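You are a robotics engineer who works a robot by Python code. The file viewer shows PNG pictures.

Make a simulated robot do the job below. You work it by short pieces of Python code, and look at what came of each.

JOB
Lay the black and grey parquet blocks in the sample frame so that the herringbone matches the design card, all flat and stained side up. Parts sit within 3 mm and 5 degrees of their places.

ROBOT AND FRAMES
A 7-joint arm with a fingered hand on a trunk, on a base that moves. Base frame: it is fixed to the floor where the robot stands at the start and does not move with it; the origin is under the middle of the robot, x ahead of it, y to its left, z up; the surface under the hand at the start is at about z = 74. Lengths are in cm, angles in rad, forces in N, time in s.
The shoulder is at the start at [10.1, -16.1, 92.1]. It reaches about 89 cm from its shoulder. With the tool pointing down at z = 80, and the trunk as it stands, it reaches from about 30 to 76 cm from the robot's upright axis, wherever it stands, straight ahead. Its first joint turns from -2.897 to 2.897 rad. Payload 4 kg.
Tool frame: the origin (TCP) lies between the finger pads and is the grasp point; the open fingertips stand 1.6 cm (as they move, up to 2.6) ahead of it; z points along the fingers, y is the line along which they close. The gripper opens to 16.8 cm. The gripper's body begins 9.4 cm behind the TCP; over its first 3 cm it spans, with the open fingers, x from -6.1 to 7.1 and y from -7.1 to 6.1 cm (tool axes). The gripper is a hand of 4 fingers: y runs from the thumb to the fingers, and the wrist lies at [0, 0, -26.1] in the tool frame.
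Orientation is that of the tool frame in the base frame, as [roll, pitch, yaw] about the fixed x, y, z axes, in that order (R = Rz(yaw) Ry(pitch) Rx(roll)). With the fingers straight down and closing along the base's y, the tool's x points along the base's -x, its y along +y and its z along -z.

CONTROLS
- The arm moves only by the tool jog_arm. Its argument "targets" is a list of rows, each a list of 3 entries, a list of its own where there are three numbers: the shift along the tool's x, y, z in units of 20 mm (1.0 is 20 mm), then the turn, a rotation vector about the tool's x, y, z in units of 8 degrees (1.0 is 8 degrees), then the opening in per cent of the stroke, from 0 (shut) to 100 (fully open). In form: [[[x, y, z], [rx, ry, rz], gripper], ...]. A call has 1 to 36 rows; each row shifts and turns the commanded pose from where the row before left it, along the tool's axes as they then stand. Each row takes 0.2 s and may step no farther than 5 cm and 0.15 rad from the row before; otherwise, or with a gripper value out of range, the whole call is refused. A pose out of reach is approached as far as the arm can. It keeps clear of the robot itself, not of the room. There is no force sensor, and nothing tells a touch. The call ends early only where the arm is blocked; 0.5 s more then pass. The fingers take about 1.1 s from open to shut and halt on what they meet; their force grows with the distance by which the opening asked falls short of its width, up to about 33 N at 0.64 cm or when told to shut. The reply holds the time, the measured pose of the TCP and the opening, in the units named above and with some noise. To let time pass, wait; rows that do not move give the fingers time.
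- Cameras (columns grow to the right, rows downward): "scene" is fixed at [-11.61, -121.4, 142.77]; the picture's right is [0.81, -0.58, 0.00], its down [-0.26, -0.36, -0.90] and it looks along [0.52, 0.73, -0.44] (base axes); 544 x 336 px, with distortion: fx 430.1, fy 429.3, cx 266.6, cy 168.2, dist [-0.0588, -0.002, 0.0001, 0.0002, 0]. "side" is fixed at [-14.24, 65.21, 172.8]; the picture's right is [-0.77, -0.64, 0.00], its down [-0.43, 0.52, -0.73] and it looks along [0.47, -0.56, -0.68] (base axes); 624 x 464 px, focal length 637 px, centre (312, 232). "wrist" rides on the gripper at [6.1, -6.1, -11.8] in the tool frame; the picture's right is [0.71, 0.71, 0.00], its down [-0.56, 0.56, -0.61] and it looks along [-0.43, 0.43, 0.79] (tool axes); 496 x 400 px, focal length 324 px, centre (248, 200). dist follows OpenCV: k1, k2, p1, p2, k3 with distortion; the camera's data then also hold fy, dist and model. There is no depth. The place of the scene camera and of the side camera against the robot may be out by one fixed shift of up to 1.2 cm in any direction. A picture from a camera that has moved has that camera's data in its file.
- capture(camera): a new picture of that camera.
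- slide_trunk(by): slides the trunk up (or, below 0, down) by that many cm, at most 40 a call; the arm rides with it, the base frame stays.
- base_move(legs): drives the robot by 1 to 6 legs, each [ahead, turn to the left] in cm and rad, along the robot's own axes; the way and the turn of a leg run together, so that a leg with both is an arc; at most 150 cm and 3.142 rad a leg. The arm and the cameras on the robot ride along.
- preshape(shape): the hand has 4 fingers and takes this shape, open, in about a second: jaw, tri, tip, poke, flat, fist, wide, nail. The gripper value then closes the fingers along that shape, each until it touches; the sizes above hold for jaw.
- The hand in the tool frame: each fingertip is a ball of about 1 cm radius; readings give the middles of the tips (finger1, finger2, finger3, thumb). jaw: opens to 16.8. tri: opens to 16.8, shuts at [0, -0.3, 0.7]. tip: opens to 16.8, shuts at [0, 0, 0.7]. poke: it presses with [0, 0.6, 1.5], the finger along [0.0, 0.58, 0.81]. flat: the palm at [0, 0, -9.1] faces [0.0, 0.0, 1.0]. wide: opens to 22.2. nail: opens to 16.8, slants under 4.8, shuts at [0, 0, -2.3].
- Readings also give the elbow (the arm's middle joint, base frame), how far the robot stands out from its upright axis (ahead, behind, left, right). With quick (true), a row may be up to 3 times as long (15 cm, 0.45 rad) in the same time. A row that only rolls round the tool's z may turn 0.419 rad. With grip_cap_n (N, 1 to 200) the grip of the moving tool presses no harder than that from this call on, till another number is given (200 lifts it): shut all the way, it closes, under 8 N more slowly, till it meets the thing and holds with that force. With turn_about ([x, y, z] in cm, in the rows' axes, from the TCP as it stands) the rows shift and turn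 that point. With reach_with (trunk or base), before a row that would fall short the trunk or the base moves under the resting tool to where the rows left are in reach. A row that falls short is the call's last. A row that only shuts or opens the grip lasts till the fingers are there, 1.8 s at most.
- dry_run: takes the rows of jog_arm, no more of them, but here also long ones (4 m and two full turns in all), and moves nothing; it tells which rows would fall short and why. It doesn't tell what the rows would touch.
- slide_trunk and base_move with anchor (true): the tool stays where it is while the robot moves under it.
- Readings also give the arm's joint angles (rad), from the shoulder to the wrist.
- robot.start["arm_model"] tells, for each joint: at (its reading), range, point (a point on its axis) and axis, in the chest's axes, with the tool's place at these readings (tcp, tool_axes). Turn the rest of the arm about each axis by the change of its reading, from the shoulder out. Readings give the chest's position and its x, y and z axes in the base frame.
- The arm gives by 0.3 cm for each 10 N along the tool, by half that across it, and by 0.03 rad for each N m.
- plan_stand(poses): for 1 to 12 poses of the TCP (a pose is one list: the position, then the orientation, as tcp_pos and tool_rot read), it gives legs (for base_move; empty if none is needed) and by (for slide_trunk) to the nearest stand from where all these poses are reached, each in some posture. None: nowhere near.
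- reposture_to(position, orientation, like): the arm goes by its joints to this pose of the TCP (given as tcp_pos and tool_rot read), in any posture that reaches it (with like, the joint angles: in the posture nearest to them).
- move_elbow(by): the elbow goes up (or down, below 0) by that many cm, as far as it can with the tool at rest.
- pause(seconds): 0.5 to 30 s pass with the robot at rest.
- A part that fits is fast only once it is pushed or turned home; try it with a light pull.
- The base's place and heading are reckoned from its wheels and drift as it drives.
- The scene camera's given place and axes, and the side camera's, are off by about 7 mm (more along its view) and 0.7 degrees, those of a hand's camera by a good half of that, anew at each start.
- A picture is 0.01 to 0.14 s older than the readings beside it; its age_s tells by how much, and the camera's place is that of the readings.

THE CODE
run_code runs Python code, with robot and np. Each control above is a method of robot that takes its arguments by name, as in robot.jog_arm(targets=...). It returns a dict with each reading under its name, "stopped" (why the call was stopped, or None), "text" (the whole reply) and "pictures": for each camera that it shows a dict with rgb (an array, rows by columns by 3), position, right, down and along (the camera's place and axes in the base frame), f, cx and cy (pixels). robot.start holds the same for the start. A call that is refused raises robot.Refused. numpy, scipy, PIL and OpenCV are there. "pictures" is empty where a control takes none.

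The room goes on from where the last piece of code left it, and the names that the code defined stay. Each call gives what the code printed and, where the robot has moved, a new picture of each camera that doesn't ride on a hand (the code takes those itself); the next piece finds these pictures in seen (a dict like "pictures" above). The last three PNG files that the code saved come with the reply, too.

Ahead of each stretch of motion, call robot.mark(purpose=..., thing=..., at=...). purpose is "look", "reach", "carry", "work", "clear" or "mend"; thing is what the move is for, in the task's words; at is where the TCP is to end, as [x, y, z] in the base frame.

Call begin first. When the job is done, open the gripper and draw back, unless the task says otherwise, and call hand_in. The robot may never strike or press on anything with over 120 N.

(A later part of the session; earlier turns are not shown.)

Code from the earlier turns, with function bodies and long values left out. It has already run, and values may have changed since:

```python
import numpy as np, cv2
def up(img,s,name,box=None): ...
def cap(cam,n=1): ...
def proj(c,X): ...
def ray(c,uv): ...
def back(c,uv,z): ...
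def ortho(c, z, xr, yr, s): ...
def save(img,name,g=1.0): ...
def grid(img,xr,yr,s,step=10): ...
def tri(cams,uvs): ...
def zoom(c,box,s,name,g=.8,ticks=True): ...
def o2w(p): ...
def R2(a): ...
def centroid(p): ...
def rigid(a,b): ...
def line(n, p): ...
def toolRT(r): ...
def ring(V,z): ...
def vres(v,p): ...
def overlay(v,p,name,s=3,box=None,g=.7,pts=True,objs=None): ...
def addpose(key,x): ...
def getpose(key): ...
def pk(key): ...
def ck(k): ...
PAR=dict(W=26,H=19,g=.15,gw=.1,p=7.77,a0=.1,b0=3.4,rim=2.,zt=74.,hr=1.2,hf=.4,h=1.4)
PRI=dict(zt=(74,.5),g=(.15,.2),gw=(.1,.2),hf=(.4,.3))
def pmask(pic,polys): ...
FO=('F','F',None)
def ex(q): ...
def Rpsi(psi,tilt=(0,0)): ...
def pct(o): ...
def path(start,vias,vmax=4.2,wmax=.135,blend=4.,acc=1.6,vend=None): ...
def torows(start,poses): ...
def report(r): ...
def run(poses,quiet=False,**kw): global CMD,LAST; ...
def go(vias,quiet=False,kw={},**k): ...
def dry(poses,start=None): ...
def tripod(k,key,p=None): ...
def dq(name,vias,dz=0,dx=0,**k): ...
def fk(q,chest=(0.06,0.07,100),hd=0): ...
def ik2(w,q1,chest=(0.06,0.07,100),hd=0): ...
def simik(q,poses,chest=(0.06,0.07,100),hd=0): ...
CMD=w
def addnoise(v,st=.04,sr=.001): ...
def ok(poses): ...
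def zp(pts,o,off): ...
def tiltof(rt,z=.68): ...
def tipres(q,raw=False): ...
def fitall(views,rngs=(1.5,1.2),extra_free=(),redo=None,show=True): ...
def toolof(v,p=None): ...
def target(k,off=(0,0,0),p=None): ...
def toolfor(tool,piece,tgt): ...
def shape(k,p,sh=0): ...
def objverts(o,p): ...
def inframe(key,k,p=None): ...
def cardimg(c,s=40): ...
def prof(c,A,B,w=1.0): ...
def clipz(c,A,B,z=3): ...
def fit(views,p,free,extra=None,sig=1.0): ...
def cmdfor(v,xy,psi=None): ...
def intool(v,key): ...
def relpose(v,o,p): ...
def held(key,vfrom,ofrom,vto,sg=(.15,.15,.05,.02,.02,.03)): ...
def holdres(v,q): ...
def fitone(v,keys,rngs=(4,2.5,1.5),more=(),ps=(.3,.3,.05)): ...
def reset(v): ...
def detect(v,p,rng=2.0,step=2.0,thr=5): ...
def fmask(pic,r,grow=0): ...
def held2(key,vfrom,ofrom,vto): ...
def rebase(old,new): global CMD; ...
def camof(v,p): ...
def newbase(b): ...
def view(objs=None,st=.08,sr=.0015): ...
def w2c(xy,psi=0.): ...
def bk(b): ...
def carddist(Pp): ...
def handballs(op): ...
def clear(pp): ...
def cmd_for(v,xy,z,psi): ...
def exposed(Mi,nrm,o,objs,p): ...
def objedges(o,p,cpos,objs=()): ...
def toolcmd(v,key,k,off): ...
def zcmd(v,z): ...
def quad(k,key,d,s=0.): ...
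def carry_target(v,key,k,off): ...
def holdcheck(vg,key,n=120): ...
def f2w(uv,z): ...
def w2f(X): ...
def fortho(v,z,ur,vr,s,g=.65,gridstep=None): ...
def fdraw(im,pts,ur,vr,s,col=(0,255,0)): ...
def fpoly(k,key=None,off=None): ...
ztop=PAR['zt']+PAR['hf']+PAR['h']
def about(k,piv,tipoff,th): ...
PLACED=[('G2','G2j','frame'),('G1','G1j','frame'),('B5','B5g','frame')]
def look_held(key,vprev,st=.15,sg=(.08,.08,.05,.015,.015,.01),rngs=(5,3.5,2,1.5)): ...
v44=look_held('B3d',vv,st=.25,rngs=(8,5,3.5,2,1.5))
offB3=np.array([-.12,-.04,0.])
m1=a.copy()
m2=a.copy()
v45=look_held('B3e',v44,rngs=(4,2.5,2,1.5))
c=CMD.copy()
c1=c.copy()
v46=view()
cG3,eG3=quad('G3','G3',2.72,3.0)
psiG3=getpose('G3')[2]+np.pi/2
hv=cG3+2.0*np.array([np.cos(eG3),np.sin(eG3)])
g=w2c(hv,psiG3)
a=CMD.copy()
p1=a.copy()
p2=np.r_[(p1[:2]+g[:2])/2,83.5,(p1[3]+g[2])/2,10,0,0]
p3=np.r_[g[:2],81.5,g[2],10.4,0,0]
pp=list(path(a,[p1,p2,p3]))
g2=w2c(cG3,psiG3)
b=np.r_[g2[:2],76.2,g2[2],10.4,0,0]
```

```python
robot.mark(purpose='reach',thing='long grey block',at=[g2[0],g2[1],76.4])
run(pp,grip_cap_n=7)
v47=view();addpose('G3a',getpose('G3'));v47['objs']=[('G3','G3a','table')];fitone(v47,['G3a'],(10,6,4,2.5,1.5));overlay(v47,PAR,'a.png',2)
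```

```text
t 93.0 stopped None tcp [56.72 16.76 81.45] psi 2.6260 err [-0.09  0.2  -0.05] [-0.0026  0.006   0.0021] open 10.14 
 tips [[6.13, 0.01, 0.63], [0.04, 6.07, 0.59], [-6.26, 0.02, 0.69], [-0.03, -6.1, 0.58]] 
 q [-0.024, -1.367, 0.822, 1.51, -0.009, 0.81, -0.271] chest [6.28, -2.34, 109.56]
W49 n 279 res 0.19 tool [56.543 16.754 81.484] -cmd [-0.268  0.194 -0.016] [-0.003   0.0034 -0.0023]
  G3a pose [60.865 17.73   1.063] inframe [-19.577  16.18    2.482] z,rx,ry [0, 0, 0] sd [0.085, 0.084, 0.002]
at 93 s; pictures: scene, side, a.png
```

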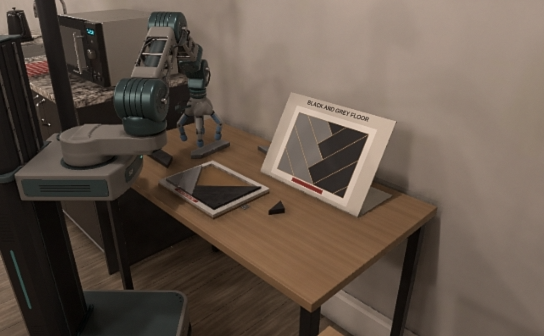

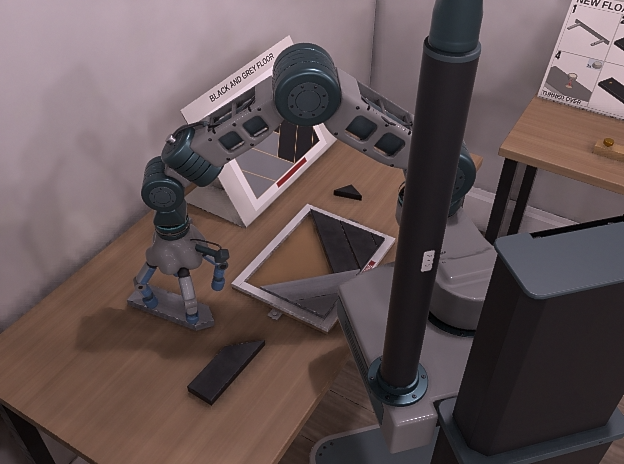

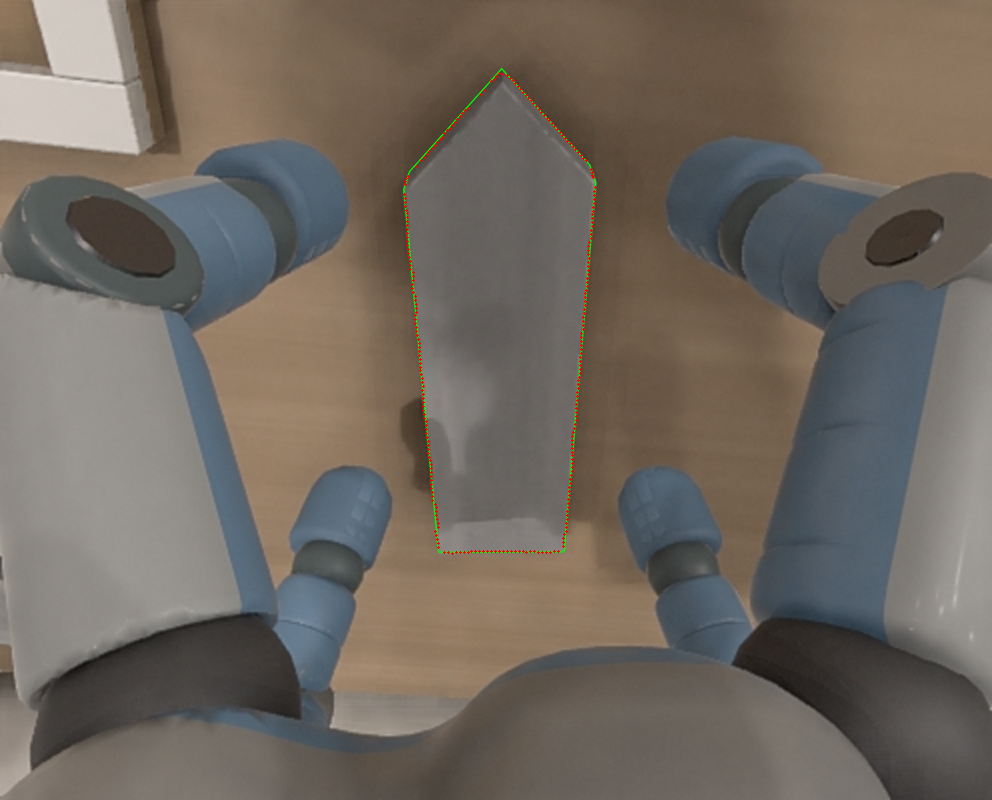

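```python
cG3,eG3=quad('G3','G3a',2.72,2.9);g=cmd_for(v47,cG3,76.38,PAR['G3a_a']+np.pi/2);print(g)
b=np.r_[g,10.2,0,0];m=b.copy();m[2]=78.6;m[4]=10.4
pp=list(path(CMD.copy(),[m,b],vmax=2.5));c=b.copy();c[4]=6.8
run(pp+[c],grip_cap_n=7)
v48=view();addpose('G3c',getpose('G3a'));v48['objs']=[('G3','G3c','table')];fitone(v48,['G3c'],(6,4,2.5,1.5));overlay(v48,PAR,'a.png',2)
print(intool(v48,'G3c').round(2))
```

```text
[58.83881354 17.01112958 76.39556608  2.63196746]
t 95.1 stopped None tcp [58.61 17.26 76.42] psi 2.6330 err [-0.23  0.25  0.02] [-0.0006  0.006  -0.001 ] open 8.07 
 tips [[4.9, 0.0, 0.55], [-0.11, 4.92, 0.56], [-4.9, -0.03, 0.61], [0.01, -4.93, 0.62]] 
 q [-0.084, -1.279, 0.974, 1.426, -0.009, 0.744, -0.305] chest [6.29, -2.35, 109.56]
W50 n 273 res 0.25 tool [58.475 17.049 76.37 ] -cmd [-0.363  0.038 -0.026] [ 0.0002  0.0043 -0.0023]
  G3c pose [60.853 17.609  1.058] inframe [-19.458  16.15    2.477] z,rx,ry [0, 0, 0] sd [0.081, 0.081, 0.002]
[[ 1.56 -5.34  2.46]
 [-9.74  5.83  2.41]
 [-5.91  9.7   2.43]
 [ 5.5  -1.58  2.48]
 [ 5.52 -5.32  2.48]]
at 95 s; pictures: scene, side, a.png
```

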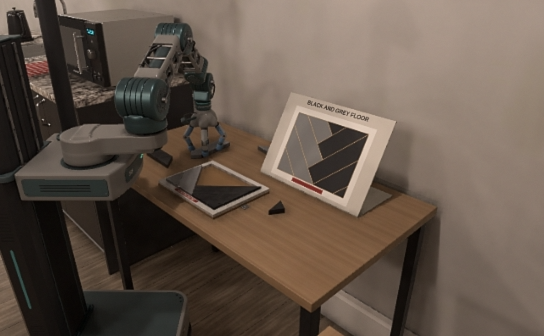

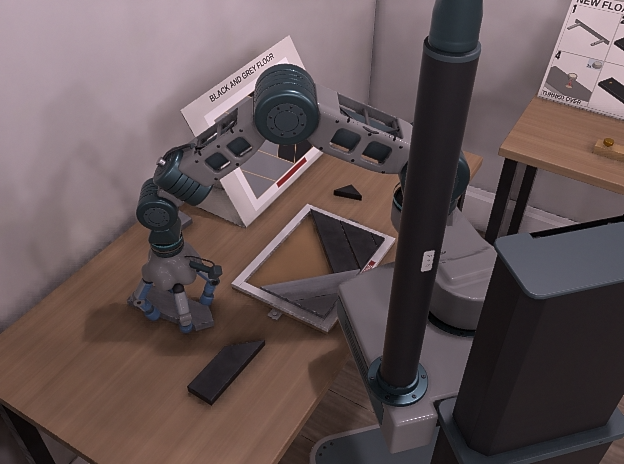

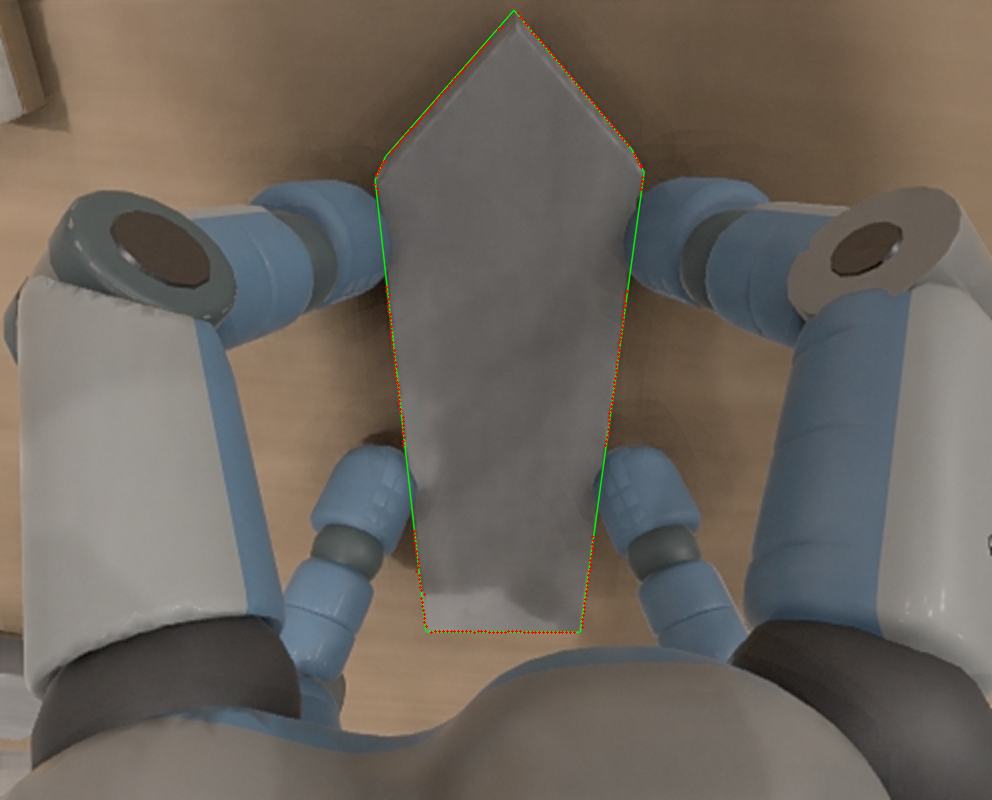

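```python
offG3=np.array([-.2,.45,0]);g=carry_target(v48,'G3c','G3',offG3);print(g)
a=CMD.copy();p1=a.copy();p1[2]=80.3;p1[3]-=.1;p2=np.r_[g[:2],80.6,g[2]+.05,a[4],0,0];p3=p2.copy();p3[2]=79.4;p3[3]=g[2]
lift=a.copy();lift[2]=77.2;lift2=a.copy();lift2[2]=78.7
pp=list(path(lift2,[p1,p2,p3],vmax=3.6));clear(pp);assert ok([lift,lift2]+pp)
X=intool(v48,'G3c');dm=min(carddist(X@Rpsi(w[3]).T+w[:3]).min() for w in pp);print(len(pp),dm);assert dm>3
robot.mark(purpose='carry',thing='long grey block',at=[g[0],g[1],78.3])
run([lift,lift2],quiet=True)
vv=view([]);vv['objs']=[held('G3l',v48,v48['objs'][0],vv)];fitone(vv,['G3l'],(3,2,1.5));print(intool(vv,'G3l').round(2));overlay(vv,PAR,'b.png',2)
assert np.abs(intool(vv,'G3l')-intool(v48,'G3c')).max()<.4 and len(vv['det'])>120 and np.median(np.abs(vres(vv,PAR)))<.45
run(pp)
v49=look_held('G3d',vv,st=.25,rngs=(8,5,3.5,2,1.5));overlay(v49,PAR,'a.png',2)
```

```text
[49.98859145 -1.88558398  0.15608966]
card clearance (np.float64(13.6), 14, [0.0, 7.0, -5.3, 1.8]) table back edge 18.5
21 9.486279680415933
W51 n 279 res 0.17 tool [58.586 17.125 78.86 ] -cmd [-0.253  0.114  0.16 ] [-0.0009  0.0045 -0.0037]
  G3l pose [60.984 17.691  1.058] inframe [-19.52   16.292   2.476] z,rx,ry [2.461, 0.002, -0.002] sd [0.083, 0.085, 0.002]
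   slip [-0.017  0.011  0.03  -0.002 -0.001  0.002]
[[ 1.55 -5.32  2.51]
 [-9.76  5.83  2.43]
 [-5.94  9.7   2.44]
 [ 5.49 -1.56  2.52]
 [ 5.51 -5.29  2.53]]
t 100.6 stopped None tcp [50.02 -1.69 79.34] psi 0.1600 err [ 0.03  0.2  -0.06] [ 0.0046 -0.004  -0.0039] open 8.0 
 tips [[4.9, 0.0, 0.55], [-0.11, 4.92, 0.56], [-4.9, -0.03, 0.61], [0.01, -4.93, 0.62]] 
 q [0.281, -1.428, 0.572, 2.108, -0.007, 0.464, 1.948] chest [6.28, -2.36, 109.56]
W52 n 348 res 0.14 tool [49.854 -1.664 79.362] -cmd [-0.134  0.221 -0.038] [ 0.0024 -0.0058 -0.005 ]
  G3d pose [48.244 -3.666 -1.41 ] inframe [-0.341  0.462  0.009] z,rx,ry [2.957, 0.018, 0.009] sd [0.013, 0.015, 0.002]
   slip [-0.07   0.066  0.02   0.019  0.005 -0.007]
[[-0.37, 15.86, 0.74], [10.96, 4.73, 0.58], [14.77, 8.61, 0.49], [3.33, 19.86, 0.64], [-0.41, 19.83, 0.72]]
at 101 s; pictures: scene, side, b.png, a.png
```

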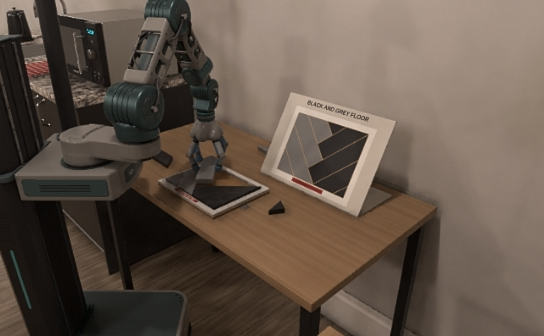

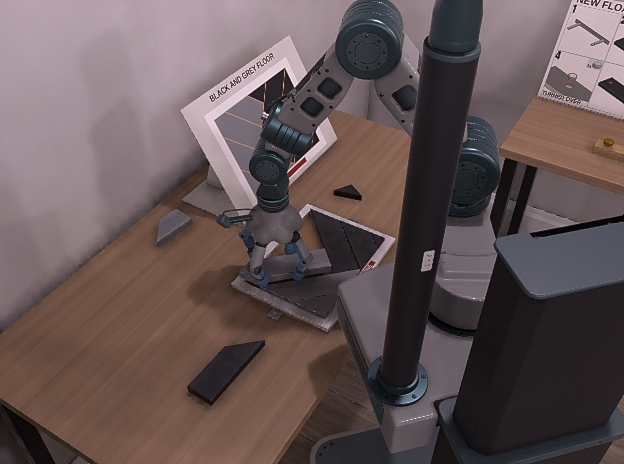

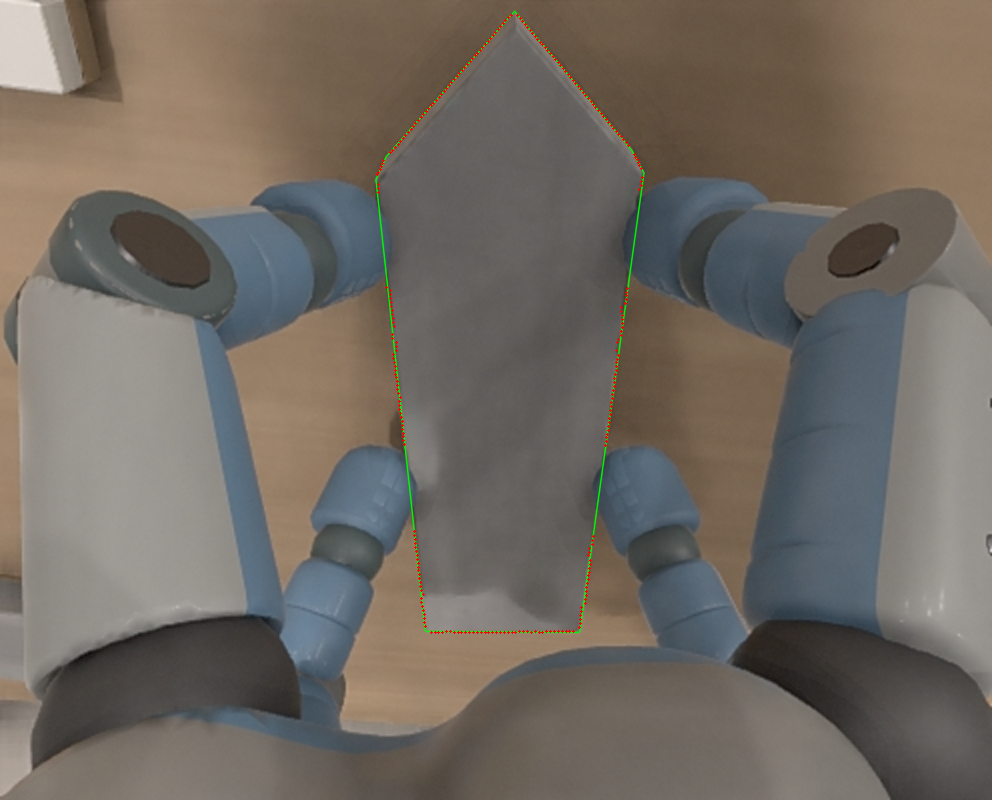

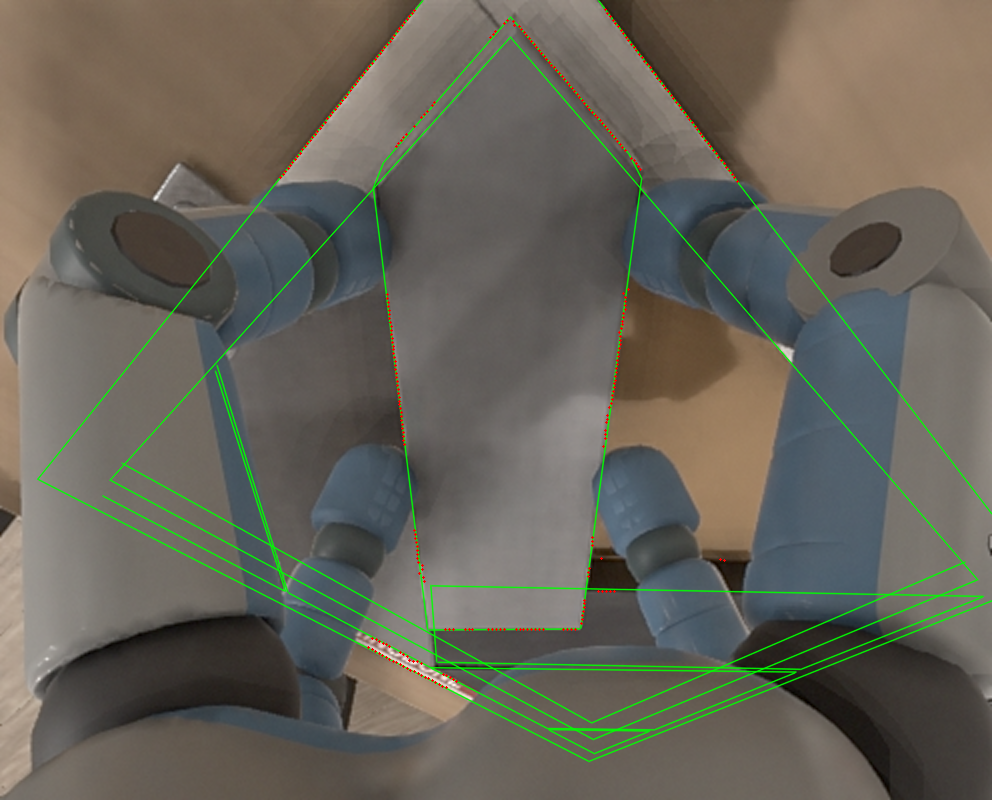

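```python
vG3l=vv
i1=zoom(vv['pic'],(170,0,340,330),3,None,g=.7);i2=zoom(v49['pic'],(170,0,340,330),3,None,g=.7);save(np.concatenate([i1,i2],1),'b.png')
v49=look_held('G3d',vG3l,st=.25,sg=(.005,.005,.005,.001,.001,.001),rngs=(6,3.5,2,1.5));overlay(v49,PAR,'a.png',2)
```

```text
W53 n 336 res 0.23 tool [49.854 -1.664 79.362] -cmd [-0.134  0.221 -0.038] [ 0.0024 -0.0058 -0.005 ]
  G3d pose [48.302 -3.589 -1.417] inframe [-0.409  0.531  0.002] z,rx,ry [2.976, -0.001, 0.01] sd [0.011, 0.01, 0.002]
   slip [-0.001 -0.001  0.     0.     0.    -0.   ]
[[-0.4, 15.98, 0.61], [10.85, 4.77, 0.72], [14.69, 8.62, 0.68], [3.32, 19.94, 0.56], [-0.41, 19.94, 0.57]]
at 101 s; pictures: b.png, a.png
```

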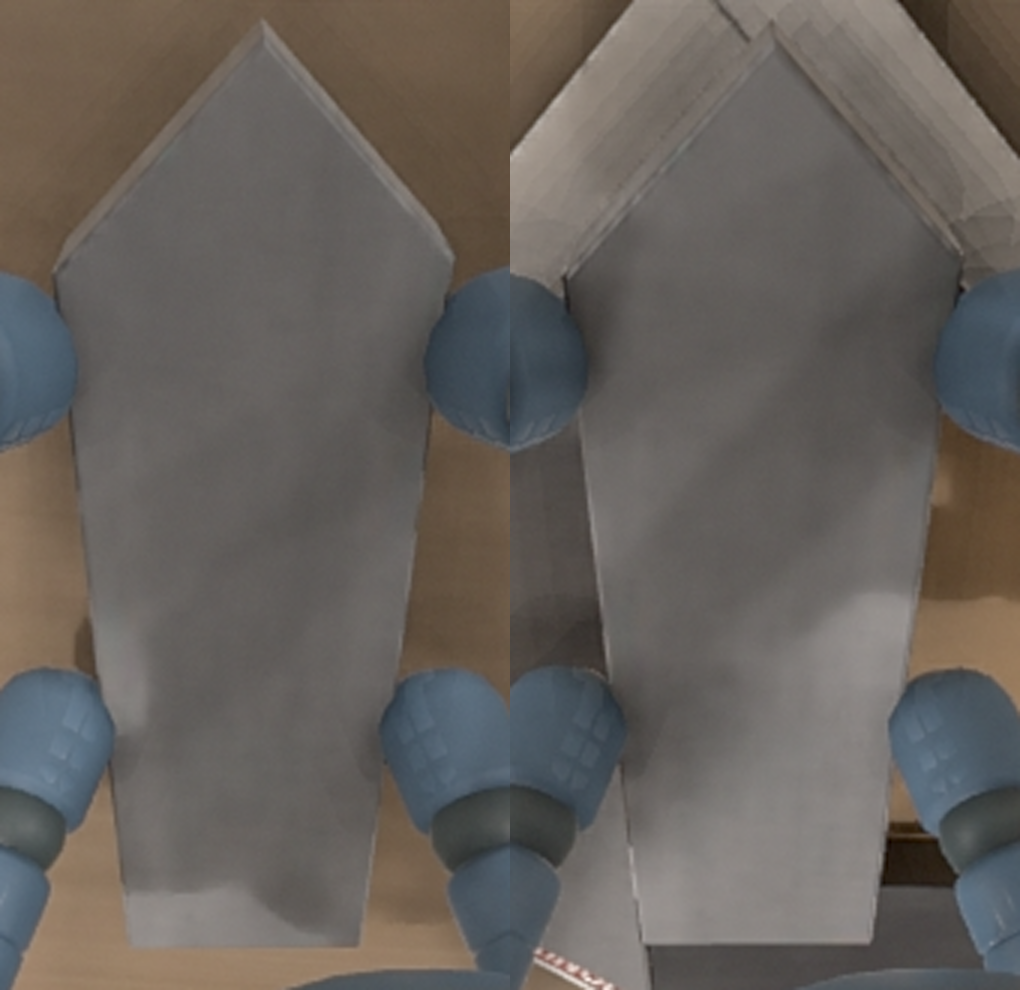

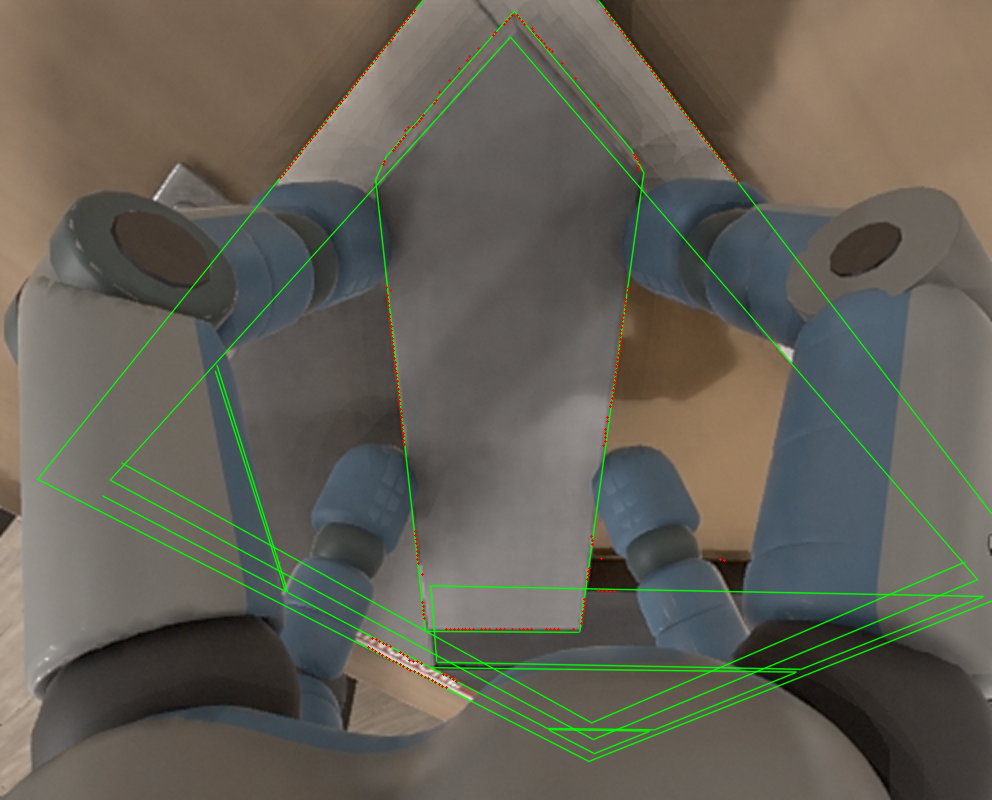

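```python
offG3=np.array([.17,-.22,0.]);g=toolcmd(v49,'G3d','G3',offG3);print(g,CMD)
a=CMD.copy();m1=a.copy();m1[2]=78.8;m2=a.copy();m2[2]=78.38;b=np.r_[g[:2],78.36,g[2],a[4],0,0]
run([m1,m2,m2+(b-m2)*.4,m2+(b-m2)*.75,b])
PLACED[-1]=('B3','B3g','frame');addpose('B3g',target('B3',np.array([-.0,-.05,0])))
v50=look_held('G3e',v49,sg=(.03,.03,.02,.004,.004,.004),rngs=(4,2.5,2,1.5));overlay(v50,PAR,'a.png',2);zoom(v50['pic'],(120,0,390,360),3,'b.png',g=.7);
```

```text
[49.3370424  -2.57318364  0.15412617] [49.98859145 -1.88558398 79.4         0.15608966  6.8         0.          0.        ]
t 102.1 stopped None tcp [49.28 -2.25 78.42] psi 0.1570 err [-0.06  0.32  0.06] [ 0.0046 -0.004  -0.0029] open 8.0 
 tips [[4.9, 0.0, 0.55], [-0.11, 4.92, 0.56], [-4.9, -0.03, 0.61], [0.01, -4.93, 0.62]] 
 q [0.227, -1.358, 0.559, 2.183, -0.007, 0.401, 1.939] chest [6.29, -2.32, 109.08]
W54 n 363 res 0.18 tool [49.257 -2.306 78.389] -cmd [-0.08   0.267  0.029] [ 0.0043 -0.0045 -0.0029]
  G3e pose [47.719 -4.189 -1.418] inframe [ 0.097 -0.136  0.   ] z,rx,ry [1.992, 0.004, 0.007] sd [0.014, 0.014, 0.002]
   slip [ 0.026 -0.028  0.006  0.003  0.003 -0.002]
[[0.1, 15.32, -0.33], [11.34, 4.1, -0.32], [15.19, 7.94, -0.36], [3.84, 19.29, -0.37], [0.1, 19.28, -0.35]]
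at 102 s; pictures: scene, side, a.png, b.png
```

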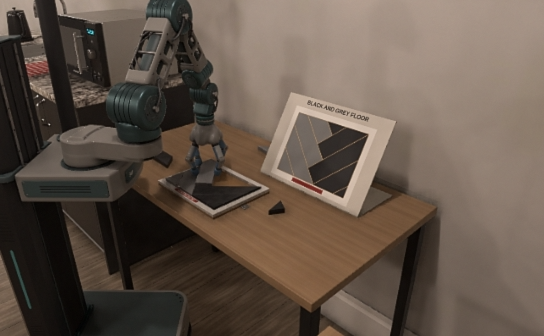

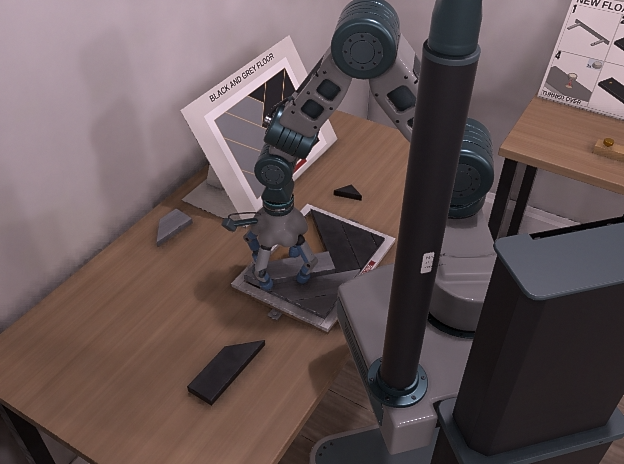

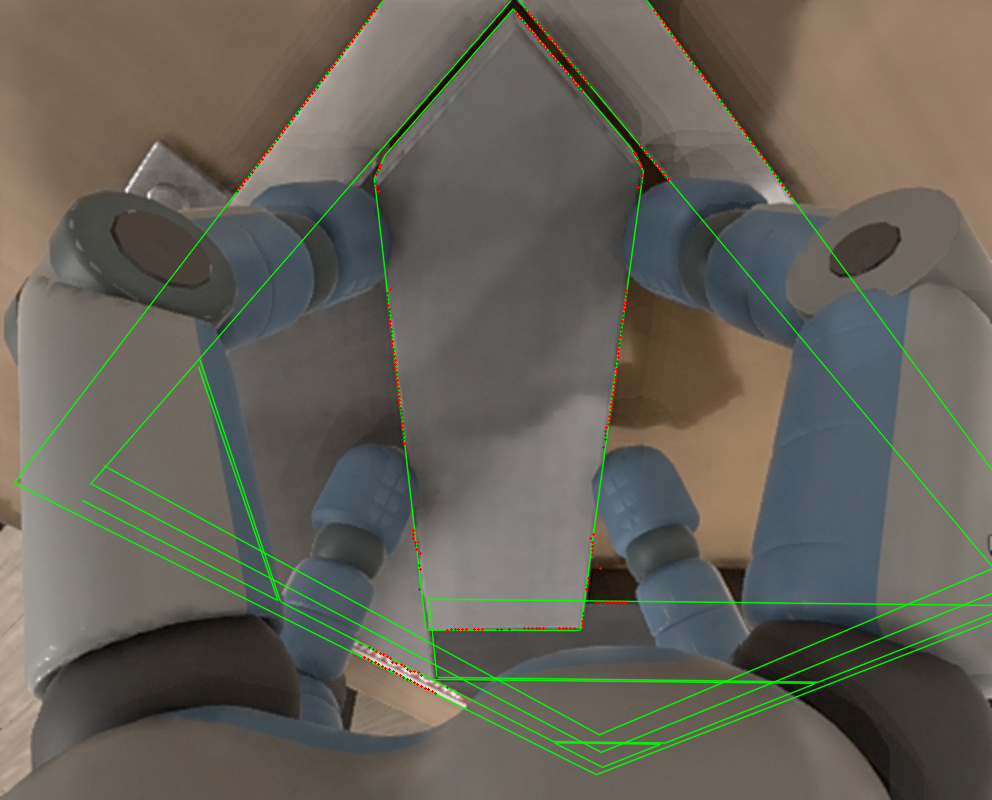

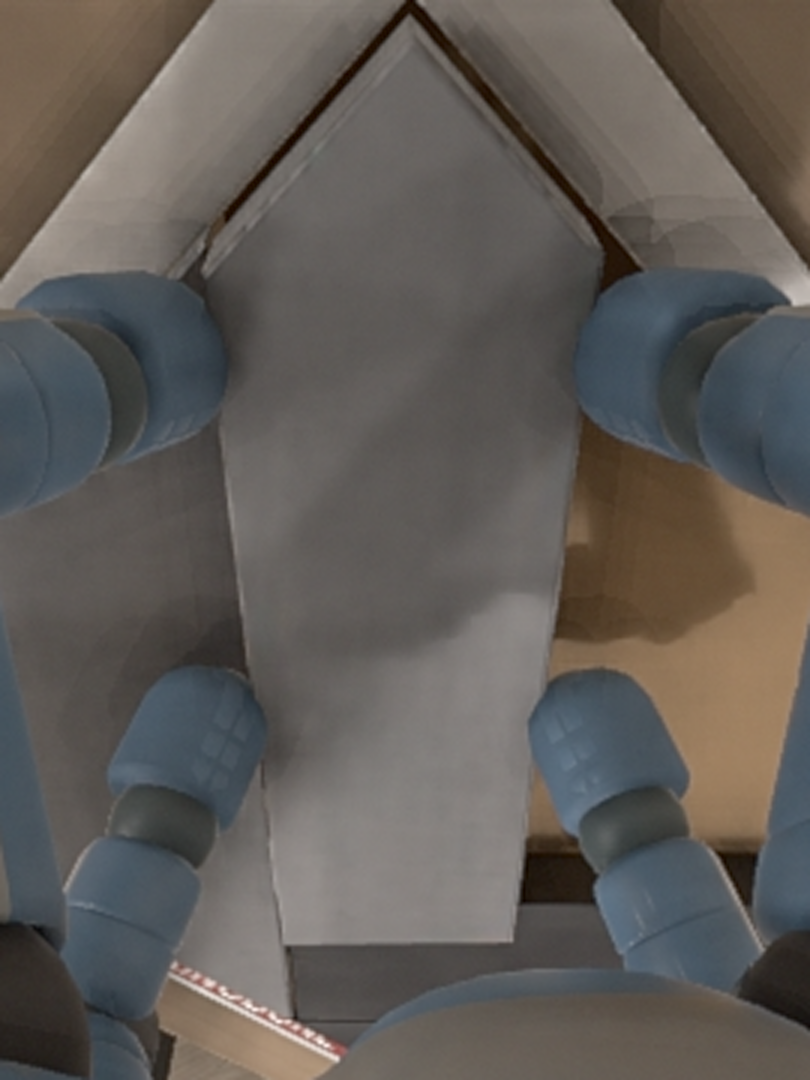

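```python
robot.mark(purpose='clear',thing='long grey block',at=list(CMD[:3]))
c=CMD.copy();c1=c.copy();c1[4]=9.4
run([c,c1],grip_cap_n=1.5)
v51=view();addpose('G3f',getpose('G3e'));v51['objs']=[FO,('G3','G3f','frame')]+PLACED;fitone(v51,['G3f','B3g'],(5,4,2.5,1.5),ps=(.15,.15,.01))
print(fpoly('G3','G3f').round(2).tolist(),fpoly('B3','B3g').round(2).tolist());overlay(v51,PAR,'a.png',2);zoom(v51['pic'],(100,0,400,360),3,'b.png',g=.7);
```

```text
t 103.2 stopped None tcp [49.21 -2.41 78.45] psi 0.1540 err [-0.13  0.16  0.09] [ 0.0036 -0.009   0.0001] open 9.25 
 tips [[5.5, -0.03, 0.62], [0.05, 5.63, 0.58], [-5.61, -0.02, 0.7], [0.01, -5.65, 0.56]] 
 q [0.227, -1.358, 0.557, 2.185, -0.007, 0.405, 1.939] chest [6.27, -2.34, 109.08]
W55 n 407 res 0.2 tool [49.187 -2.463 78.424] -cmd [-0.15   0.111  0.064] [ 0.0048 -0.0085 -0.002 ]
  G3f pose [47.909 -4.322 -1.409] inframe [0.257 0.032 0.01 ] z,rx,ry [0, 0, 0] sd [0.088, 0.122, 0.002]
  B3g pose [ 46.405 -16.975  -1.417] inframe [-0.014 -0.173  0.002] z,rx,ry [0, 0, 0] sd [0.061, 0.072, 0.01]
[[0.24, 15.43], [11.58, 4.31], [15.39, 8.19], [3.93, 19.43], [0.2, 19.39]] [[11.3, 3.98], [15.16, 0.14], [26.37, 11.4], [26.36, 19.09]]
at 103 s; pictures: scene, side, a.png, b.png
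```

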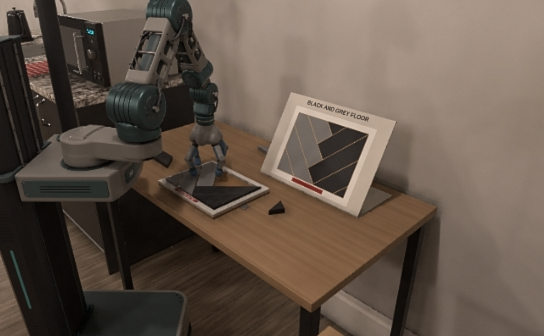

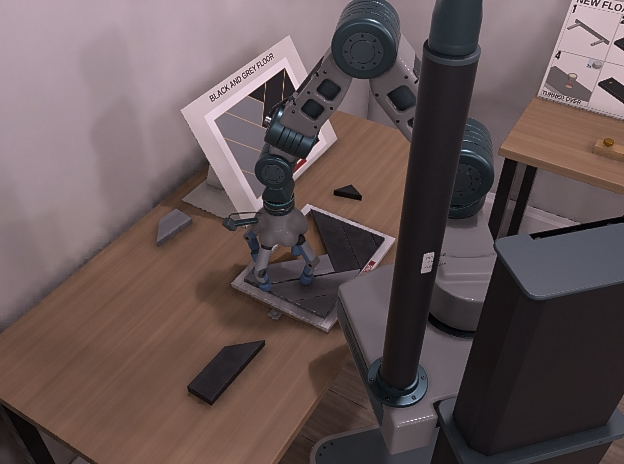

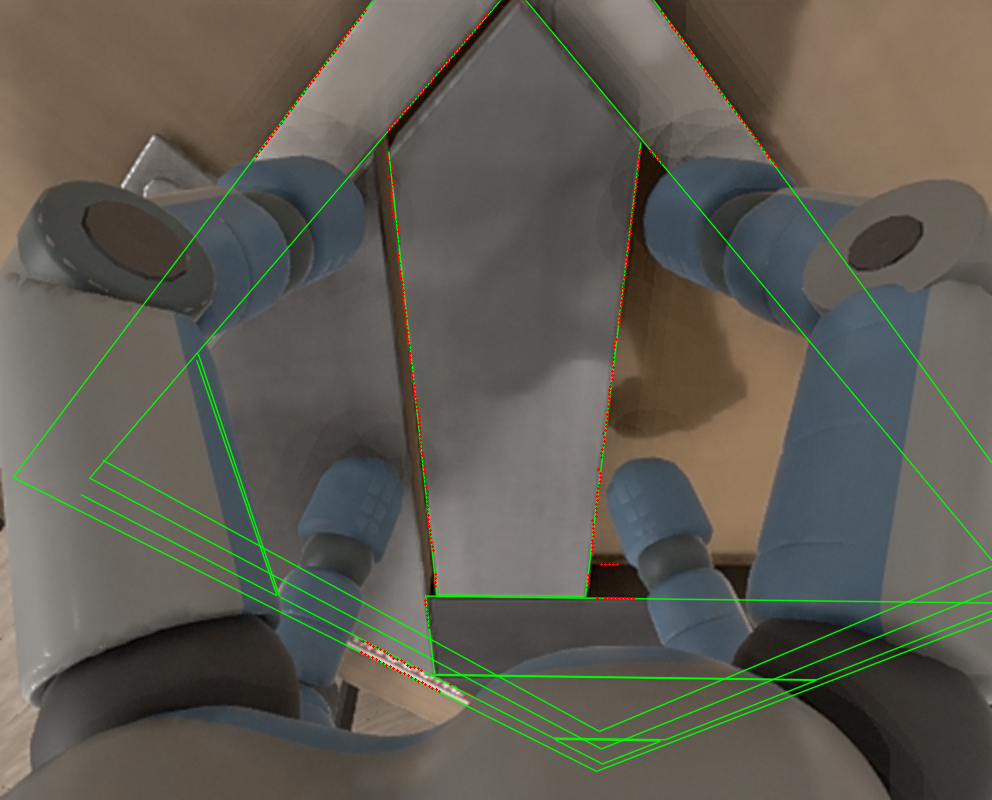

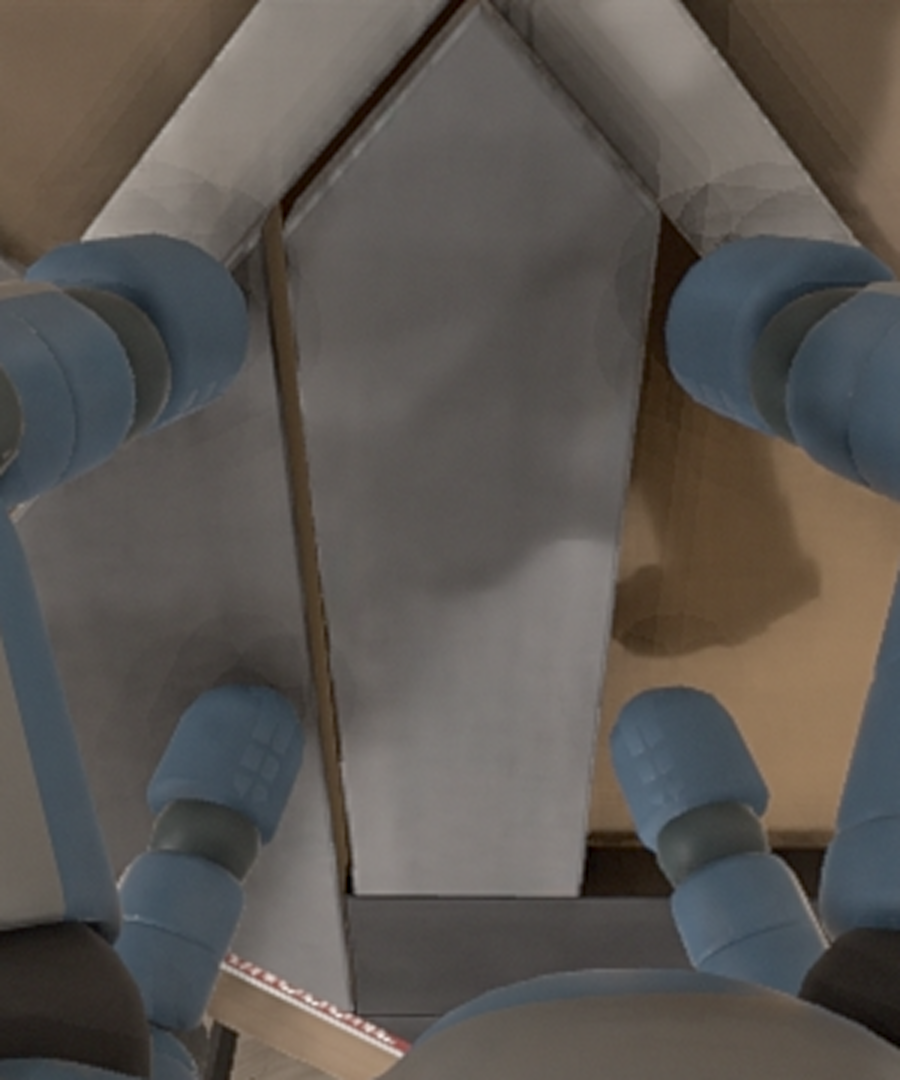

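```python
def flatcheck(v,k,key,rngs=(3,2,1.5)):
    sv=dict(PAR);ob=v['objs'];kk=key+'_t';addpose(kk,getpose(key));PAR[kk+'_z']=.752;PAR[kk+'_rx']=PAR[kk+'_ry']=0.
    for s in('_z','_rx','_ry'):PRI.pop(kk+s,None)
    v['objs']=[o if o[1]!=key else (k,kk,'air') for o in ob];fitone(v,[kk],rngs)
    X=objverts((k,kk,'air'),PAR);n=len(X)//4;print('top z - ztop',(X[:n,2]-ztop).round(2),(X[n:2*n,2]-ztop).round(2))
    v['objs']=ob
    for q in sv:PAR[q]=sv[q]
flatcheck(v51,'G3','G3f')
PLACED.append(('G3','G3f','frame'))
cB2,eB2=quad('B2','B2',2.72,-2.2);psiB2=getpose('B2')[2]+np.pi;print(getpose('B2'),cB2,eB2,psiB2)
g=w2c(cB2,psiB2);print(g)
a=CMD.copy();p1=a.copy();p1[2]=82
p2=np.r_[(p1[:2]+g[:2])/2,83,(p1[3]+g[2])/2,10,0,0]
p3=np.r_[g[:2],81.5,g[2],10.4,0,0]
pp=list(path(a,[p1,p2,p3]));print(len(pp));clear(pp)
b=np.r_[g[:2],76.2,g[2],10.4,0,0];print(ok(pp+[b]))
```

```text
W55 n 253 res 0.17 tool [49.187 -2.463 78.444] -cmd [-0.15   0.111  0.084] [ 0.005  -0.0082 -0.0026]
  G3f_t pose [47.913 -4.318 -1.409] inframe [0.254 0.036 0.01 ] z,rx,ry [0.935, -0.052, -0.07] sd [0.3, 0.3, 0.05]
top z - ztop [-0.08 -0.05  0.42  0.39  0.16] [-1.64 -1.61 -1.14 -1.16 -1.4 ]
[41.7897567  21.9430907  -2.24043228] [41.79819364 22.58281929] -1.455034119211686 0.901160370980659
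[42.04685682 22.60924068  0.89954597]
10
card clearance (np.float64(13.1), 0, [5.9, 0.0, 0.7, 1.2]) table back edge 28.7
True
at 103 s; pictures: scene, side
```

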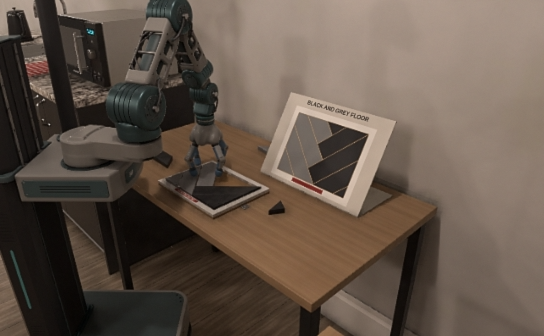

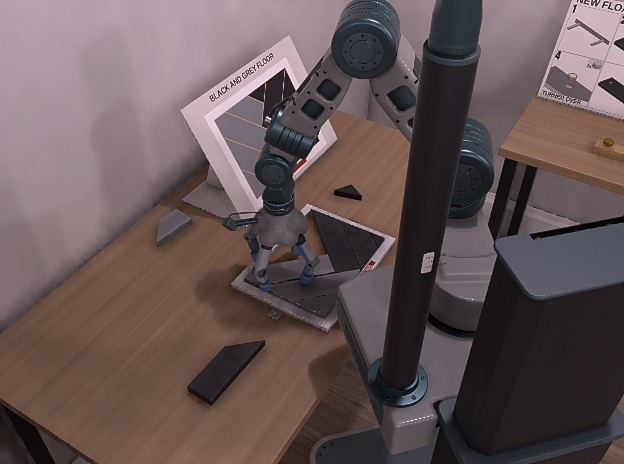

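```python
robot.mark(purpose='reach',thing='shorter black block',at=[g[0],g[1],76.4])
run(pp,grip_cap_n=7)
v52=view();addpose('B2a',getpose('B2'));v52['objs']=[('B2','B2a','table')];fitone(v52,['B2a'],(10,6,4,2.5,1.5));overlay(v52,PAR,'a.png',2)
zoom(v52['pic'],(190,190,320,300),7,'b.png',g=.7);
```

```text
t 105.6 stopped None tcp [41.85 22.88 81.47] psi 0.9000 err [-0.2   0.27 -0.03] [ 0.0006 -0.008  -0.0005] open 10.24 
 tips [[6.11, -0.02, 0.55], [-0.02, 6.03, 0.6], [-6.08, -0.03, 0.61], [-0.02, -6.03, 0.61]] 
 q [-0.304, -1.459, 0.606, 1.937, -0.002, 0.606, 1.827] chest [6.19, -2.3, 109.76]
W56 n 314 res 0.2 tool [41.629 22.775 81.612] -cmd [-0.418  0.166  0.112] [-0.0019 -0.0081  0.0001]
  B2a pose [41.644 21.781 -2.236] inframe [-37.302  -4.62   -0.818] z,rx,ry [0, 0, 0] sd [0.083, 0.083, 0.002]
at 106 s; pictures: scene, side, a.png, b.png
```

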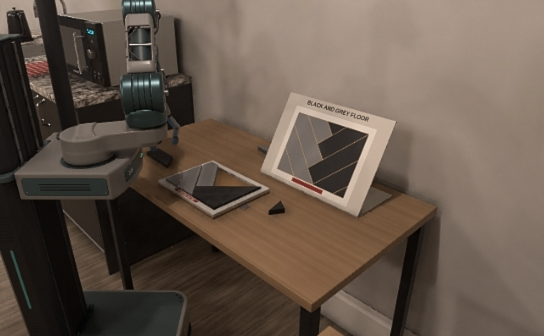

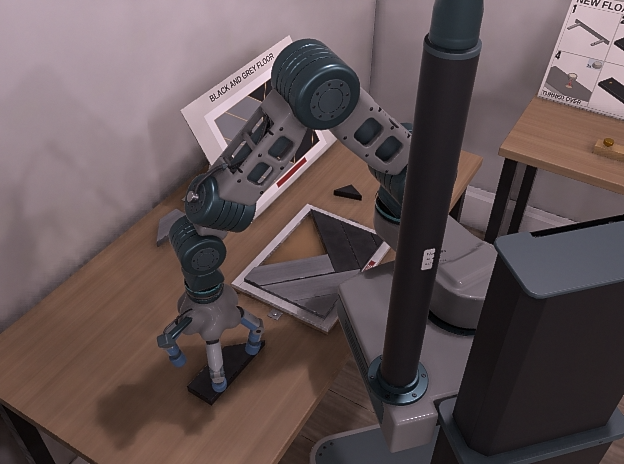

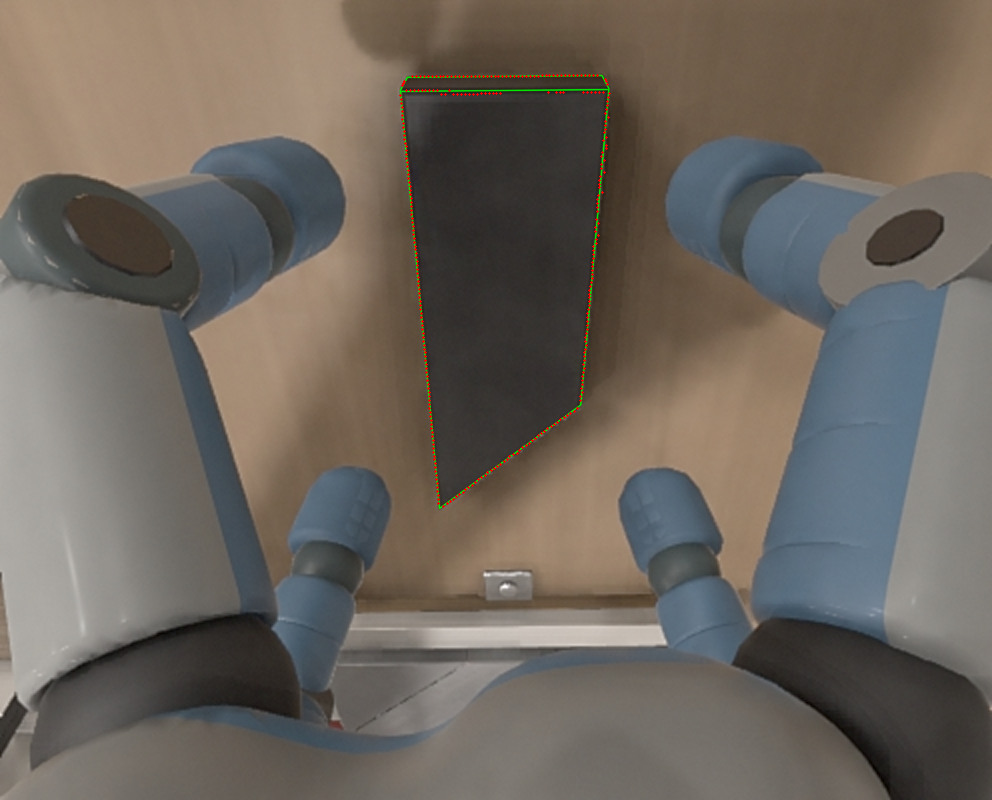

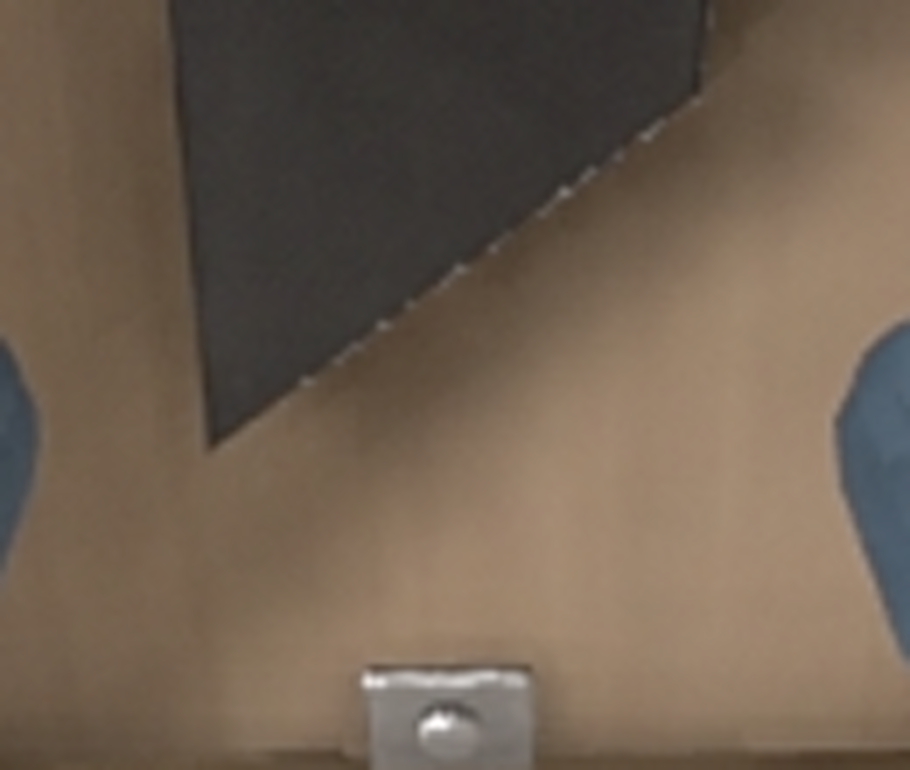

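```python
cB2,eB2=quad('B2','B2a',2.72,-2.2);g=cmd_for(v52,cB2,76.38,PAR['B2a_a']+np.pi);g[2]=76.37;print(g)
b=np.r_[g,10.2,0,0]
pp=list(path(CMD.copy(),[b],vmax=2.5));c=b.copy();c[4]=6.8
run(pp+[c],grip_cap_n=7)
v53=view();addpose('B2c',getpose('B2a'));v53['objs']=[('B2','B2c','table')];fitone(v53,['B2c'],(6,4,2.5,1.5));overlay(v53,PAR,'a.png',2)
print(intool(v53,'B2c').round(2))
```

```text
[42.06724926 22.25451938 76.37        0.90528213]
t 107.6 stopped None tcp [41.77 22.33 76.55] psi 0.9050 err [-0.3   0.08  0.18] [0.0006 0.002  0.0003] open 7.96 
 tips [[4.94, 0.02, 0.61], [0.02, 4.9, 0.64], [-4.84, -0.02, 0.55], [-0.04, -4.91, 0.58]] 
 q [-0.225, -1.536, 0.796, 1.864, 0.0, 0.482, 1.815] chest [6.22, -2.35, 110.54]
W57 n 307 res 0.19 tool [41.739 22.267 76.549] -cmd [-0.329  0.013  0.179] [ 0.0009 -0.0001 -0.0026]
  B2c pose [41.733 21.761 -2.235] inframe [-37.27   -4.535  -0.816] z,rx,ry [0, 0, 0] sd [0.081, 0.08, 0.002]
[[ 6.12 -2.23  2.63]
 [ 2.27 -6.09  2.64]
 [-9.02  5.18  2.63]
 [-1.32  5.19  2.63]]
at 108 s; pictures: scene, side, a.png
```

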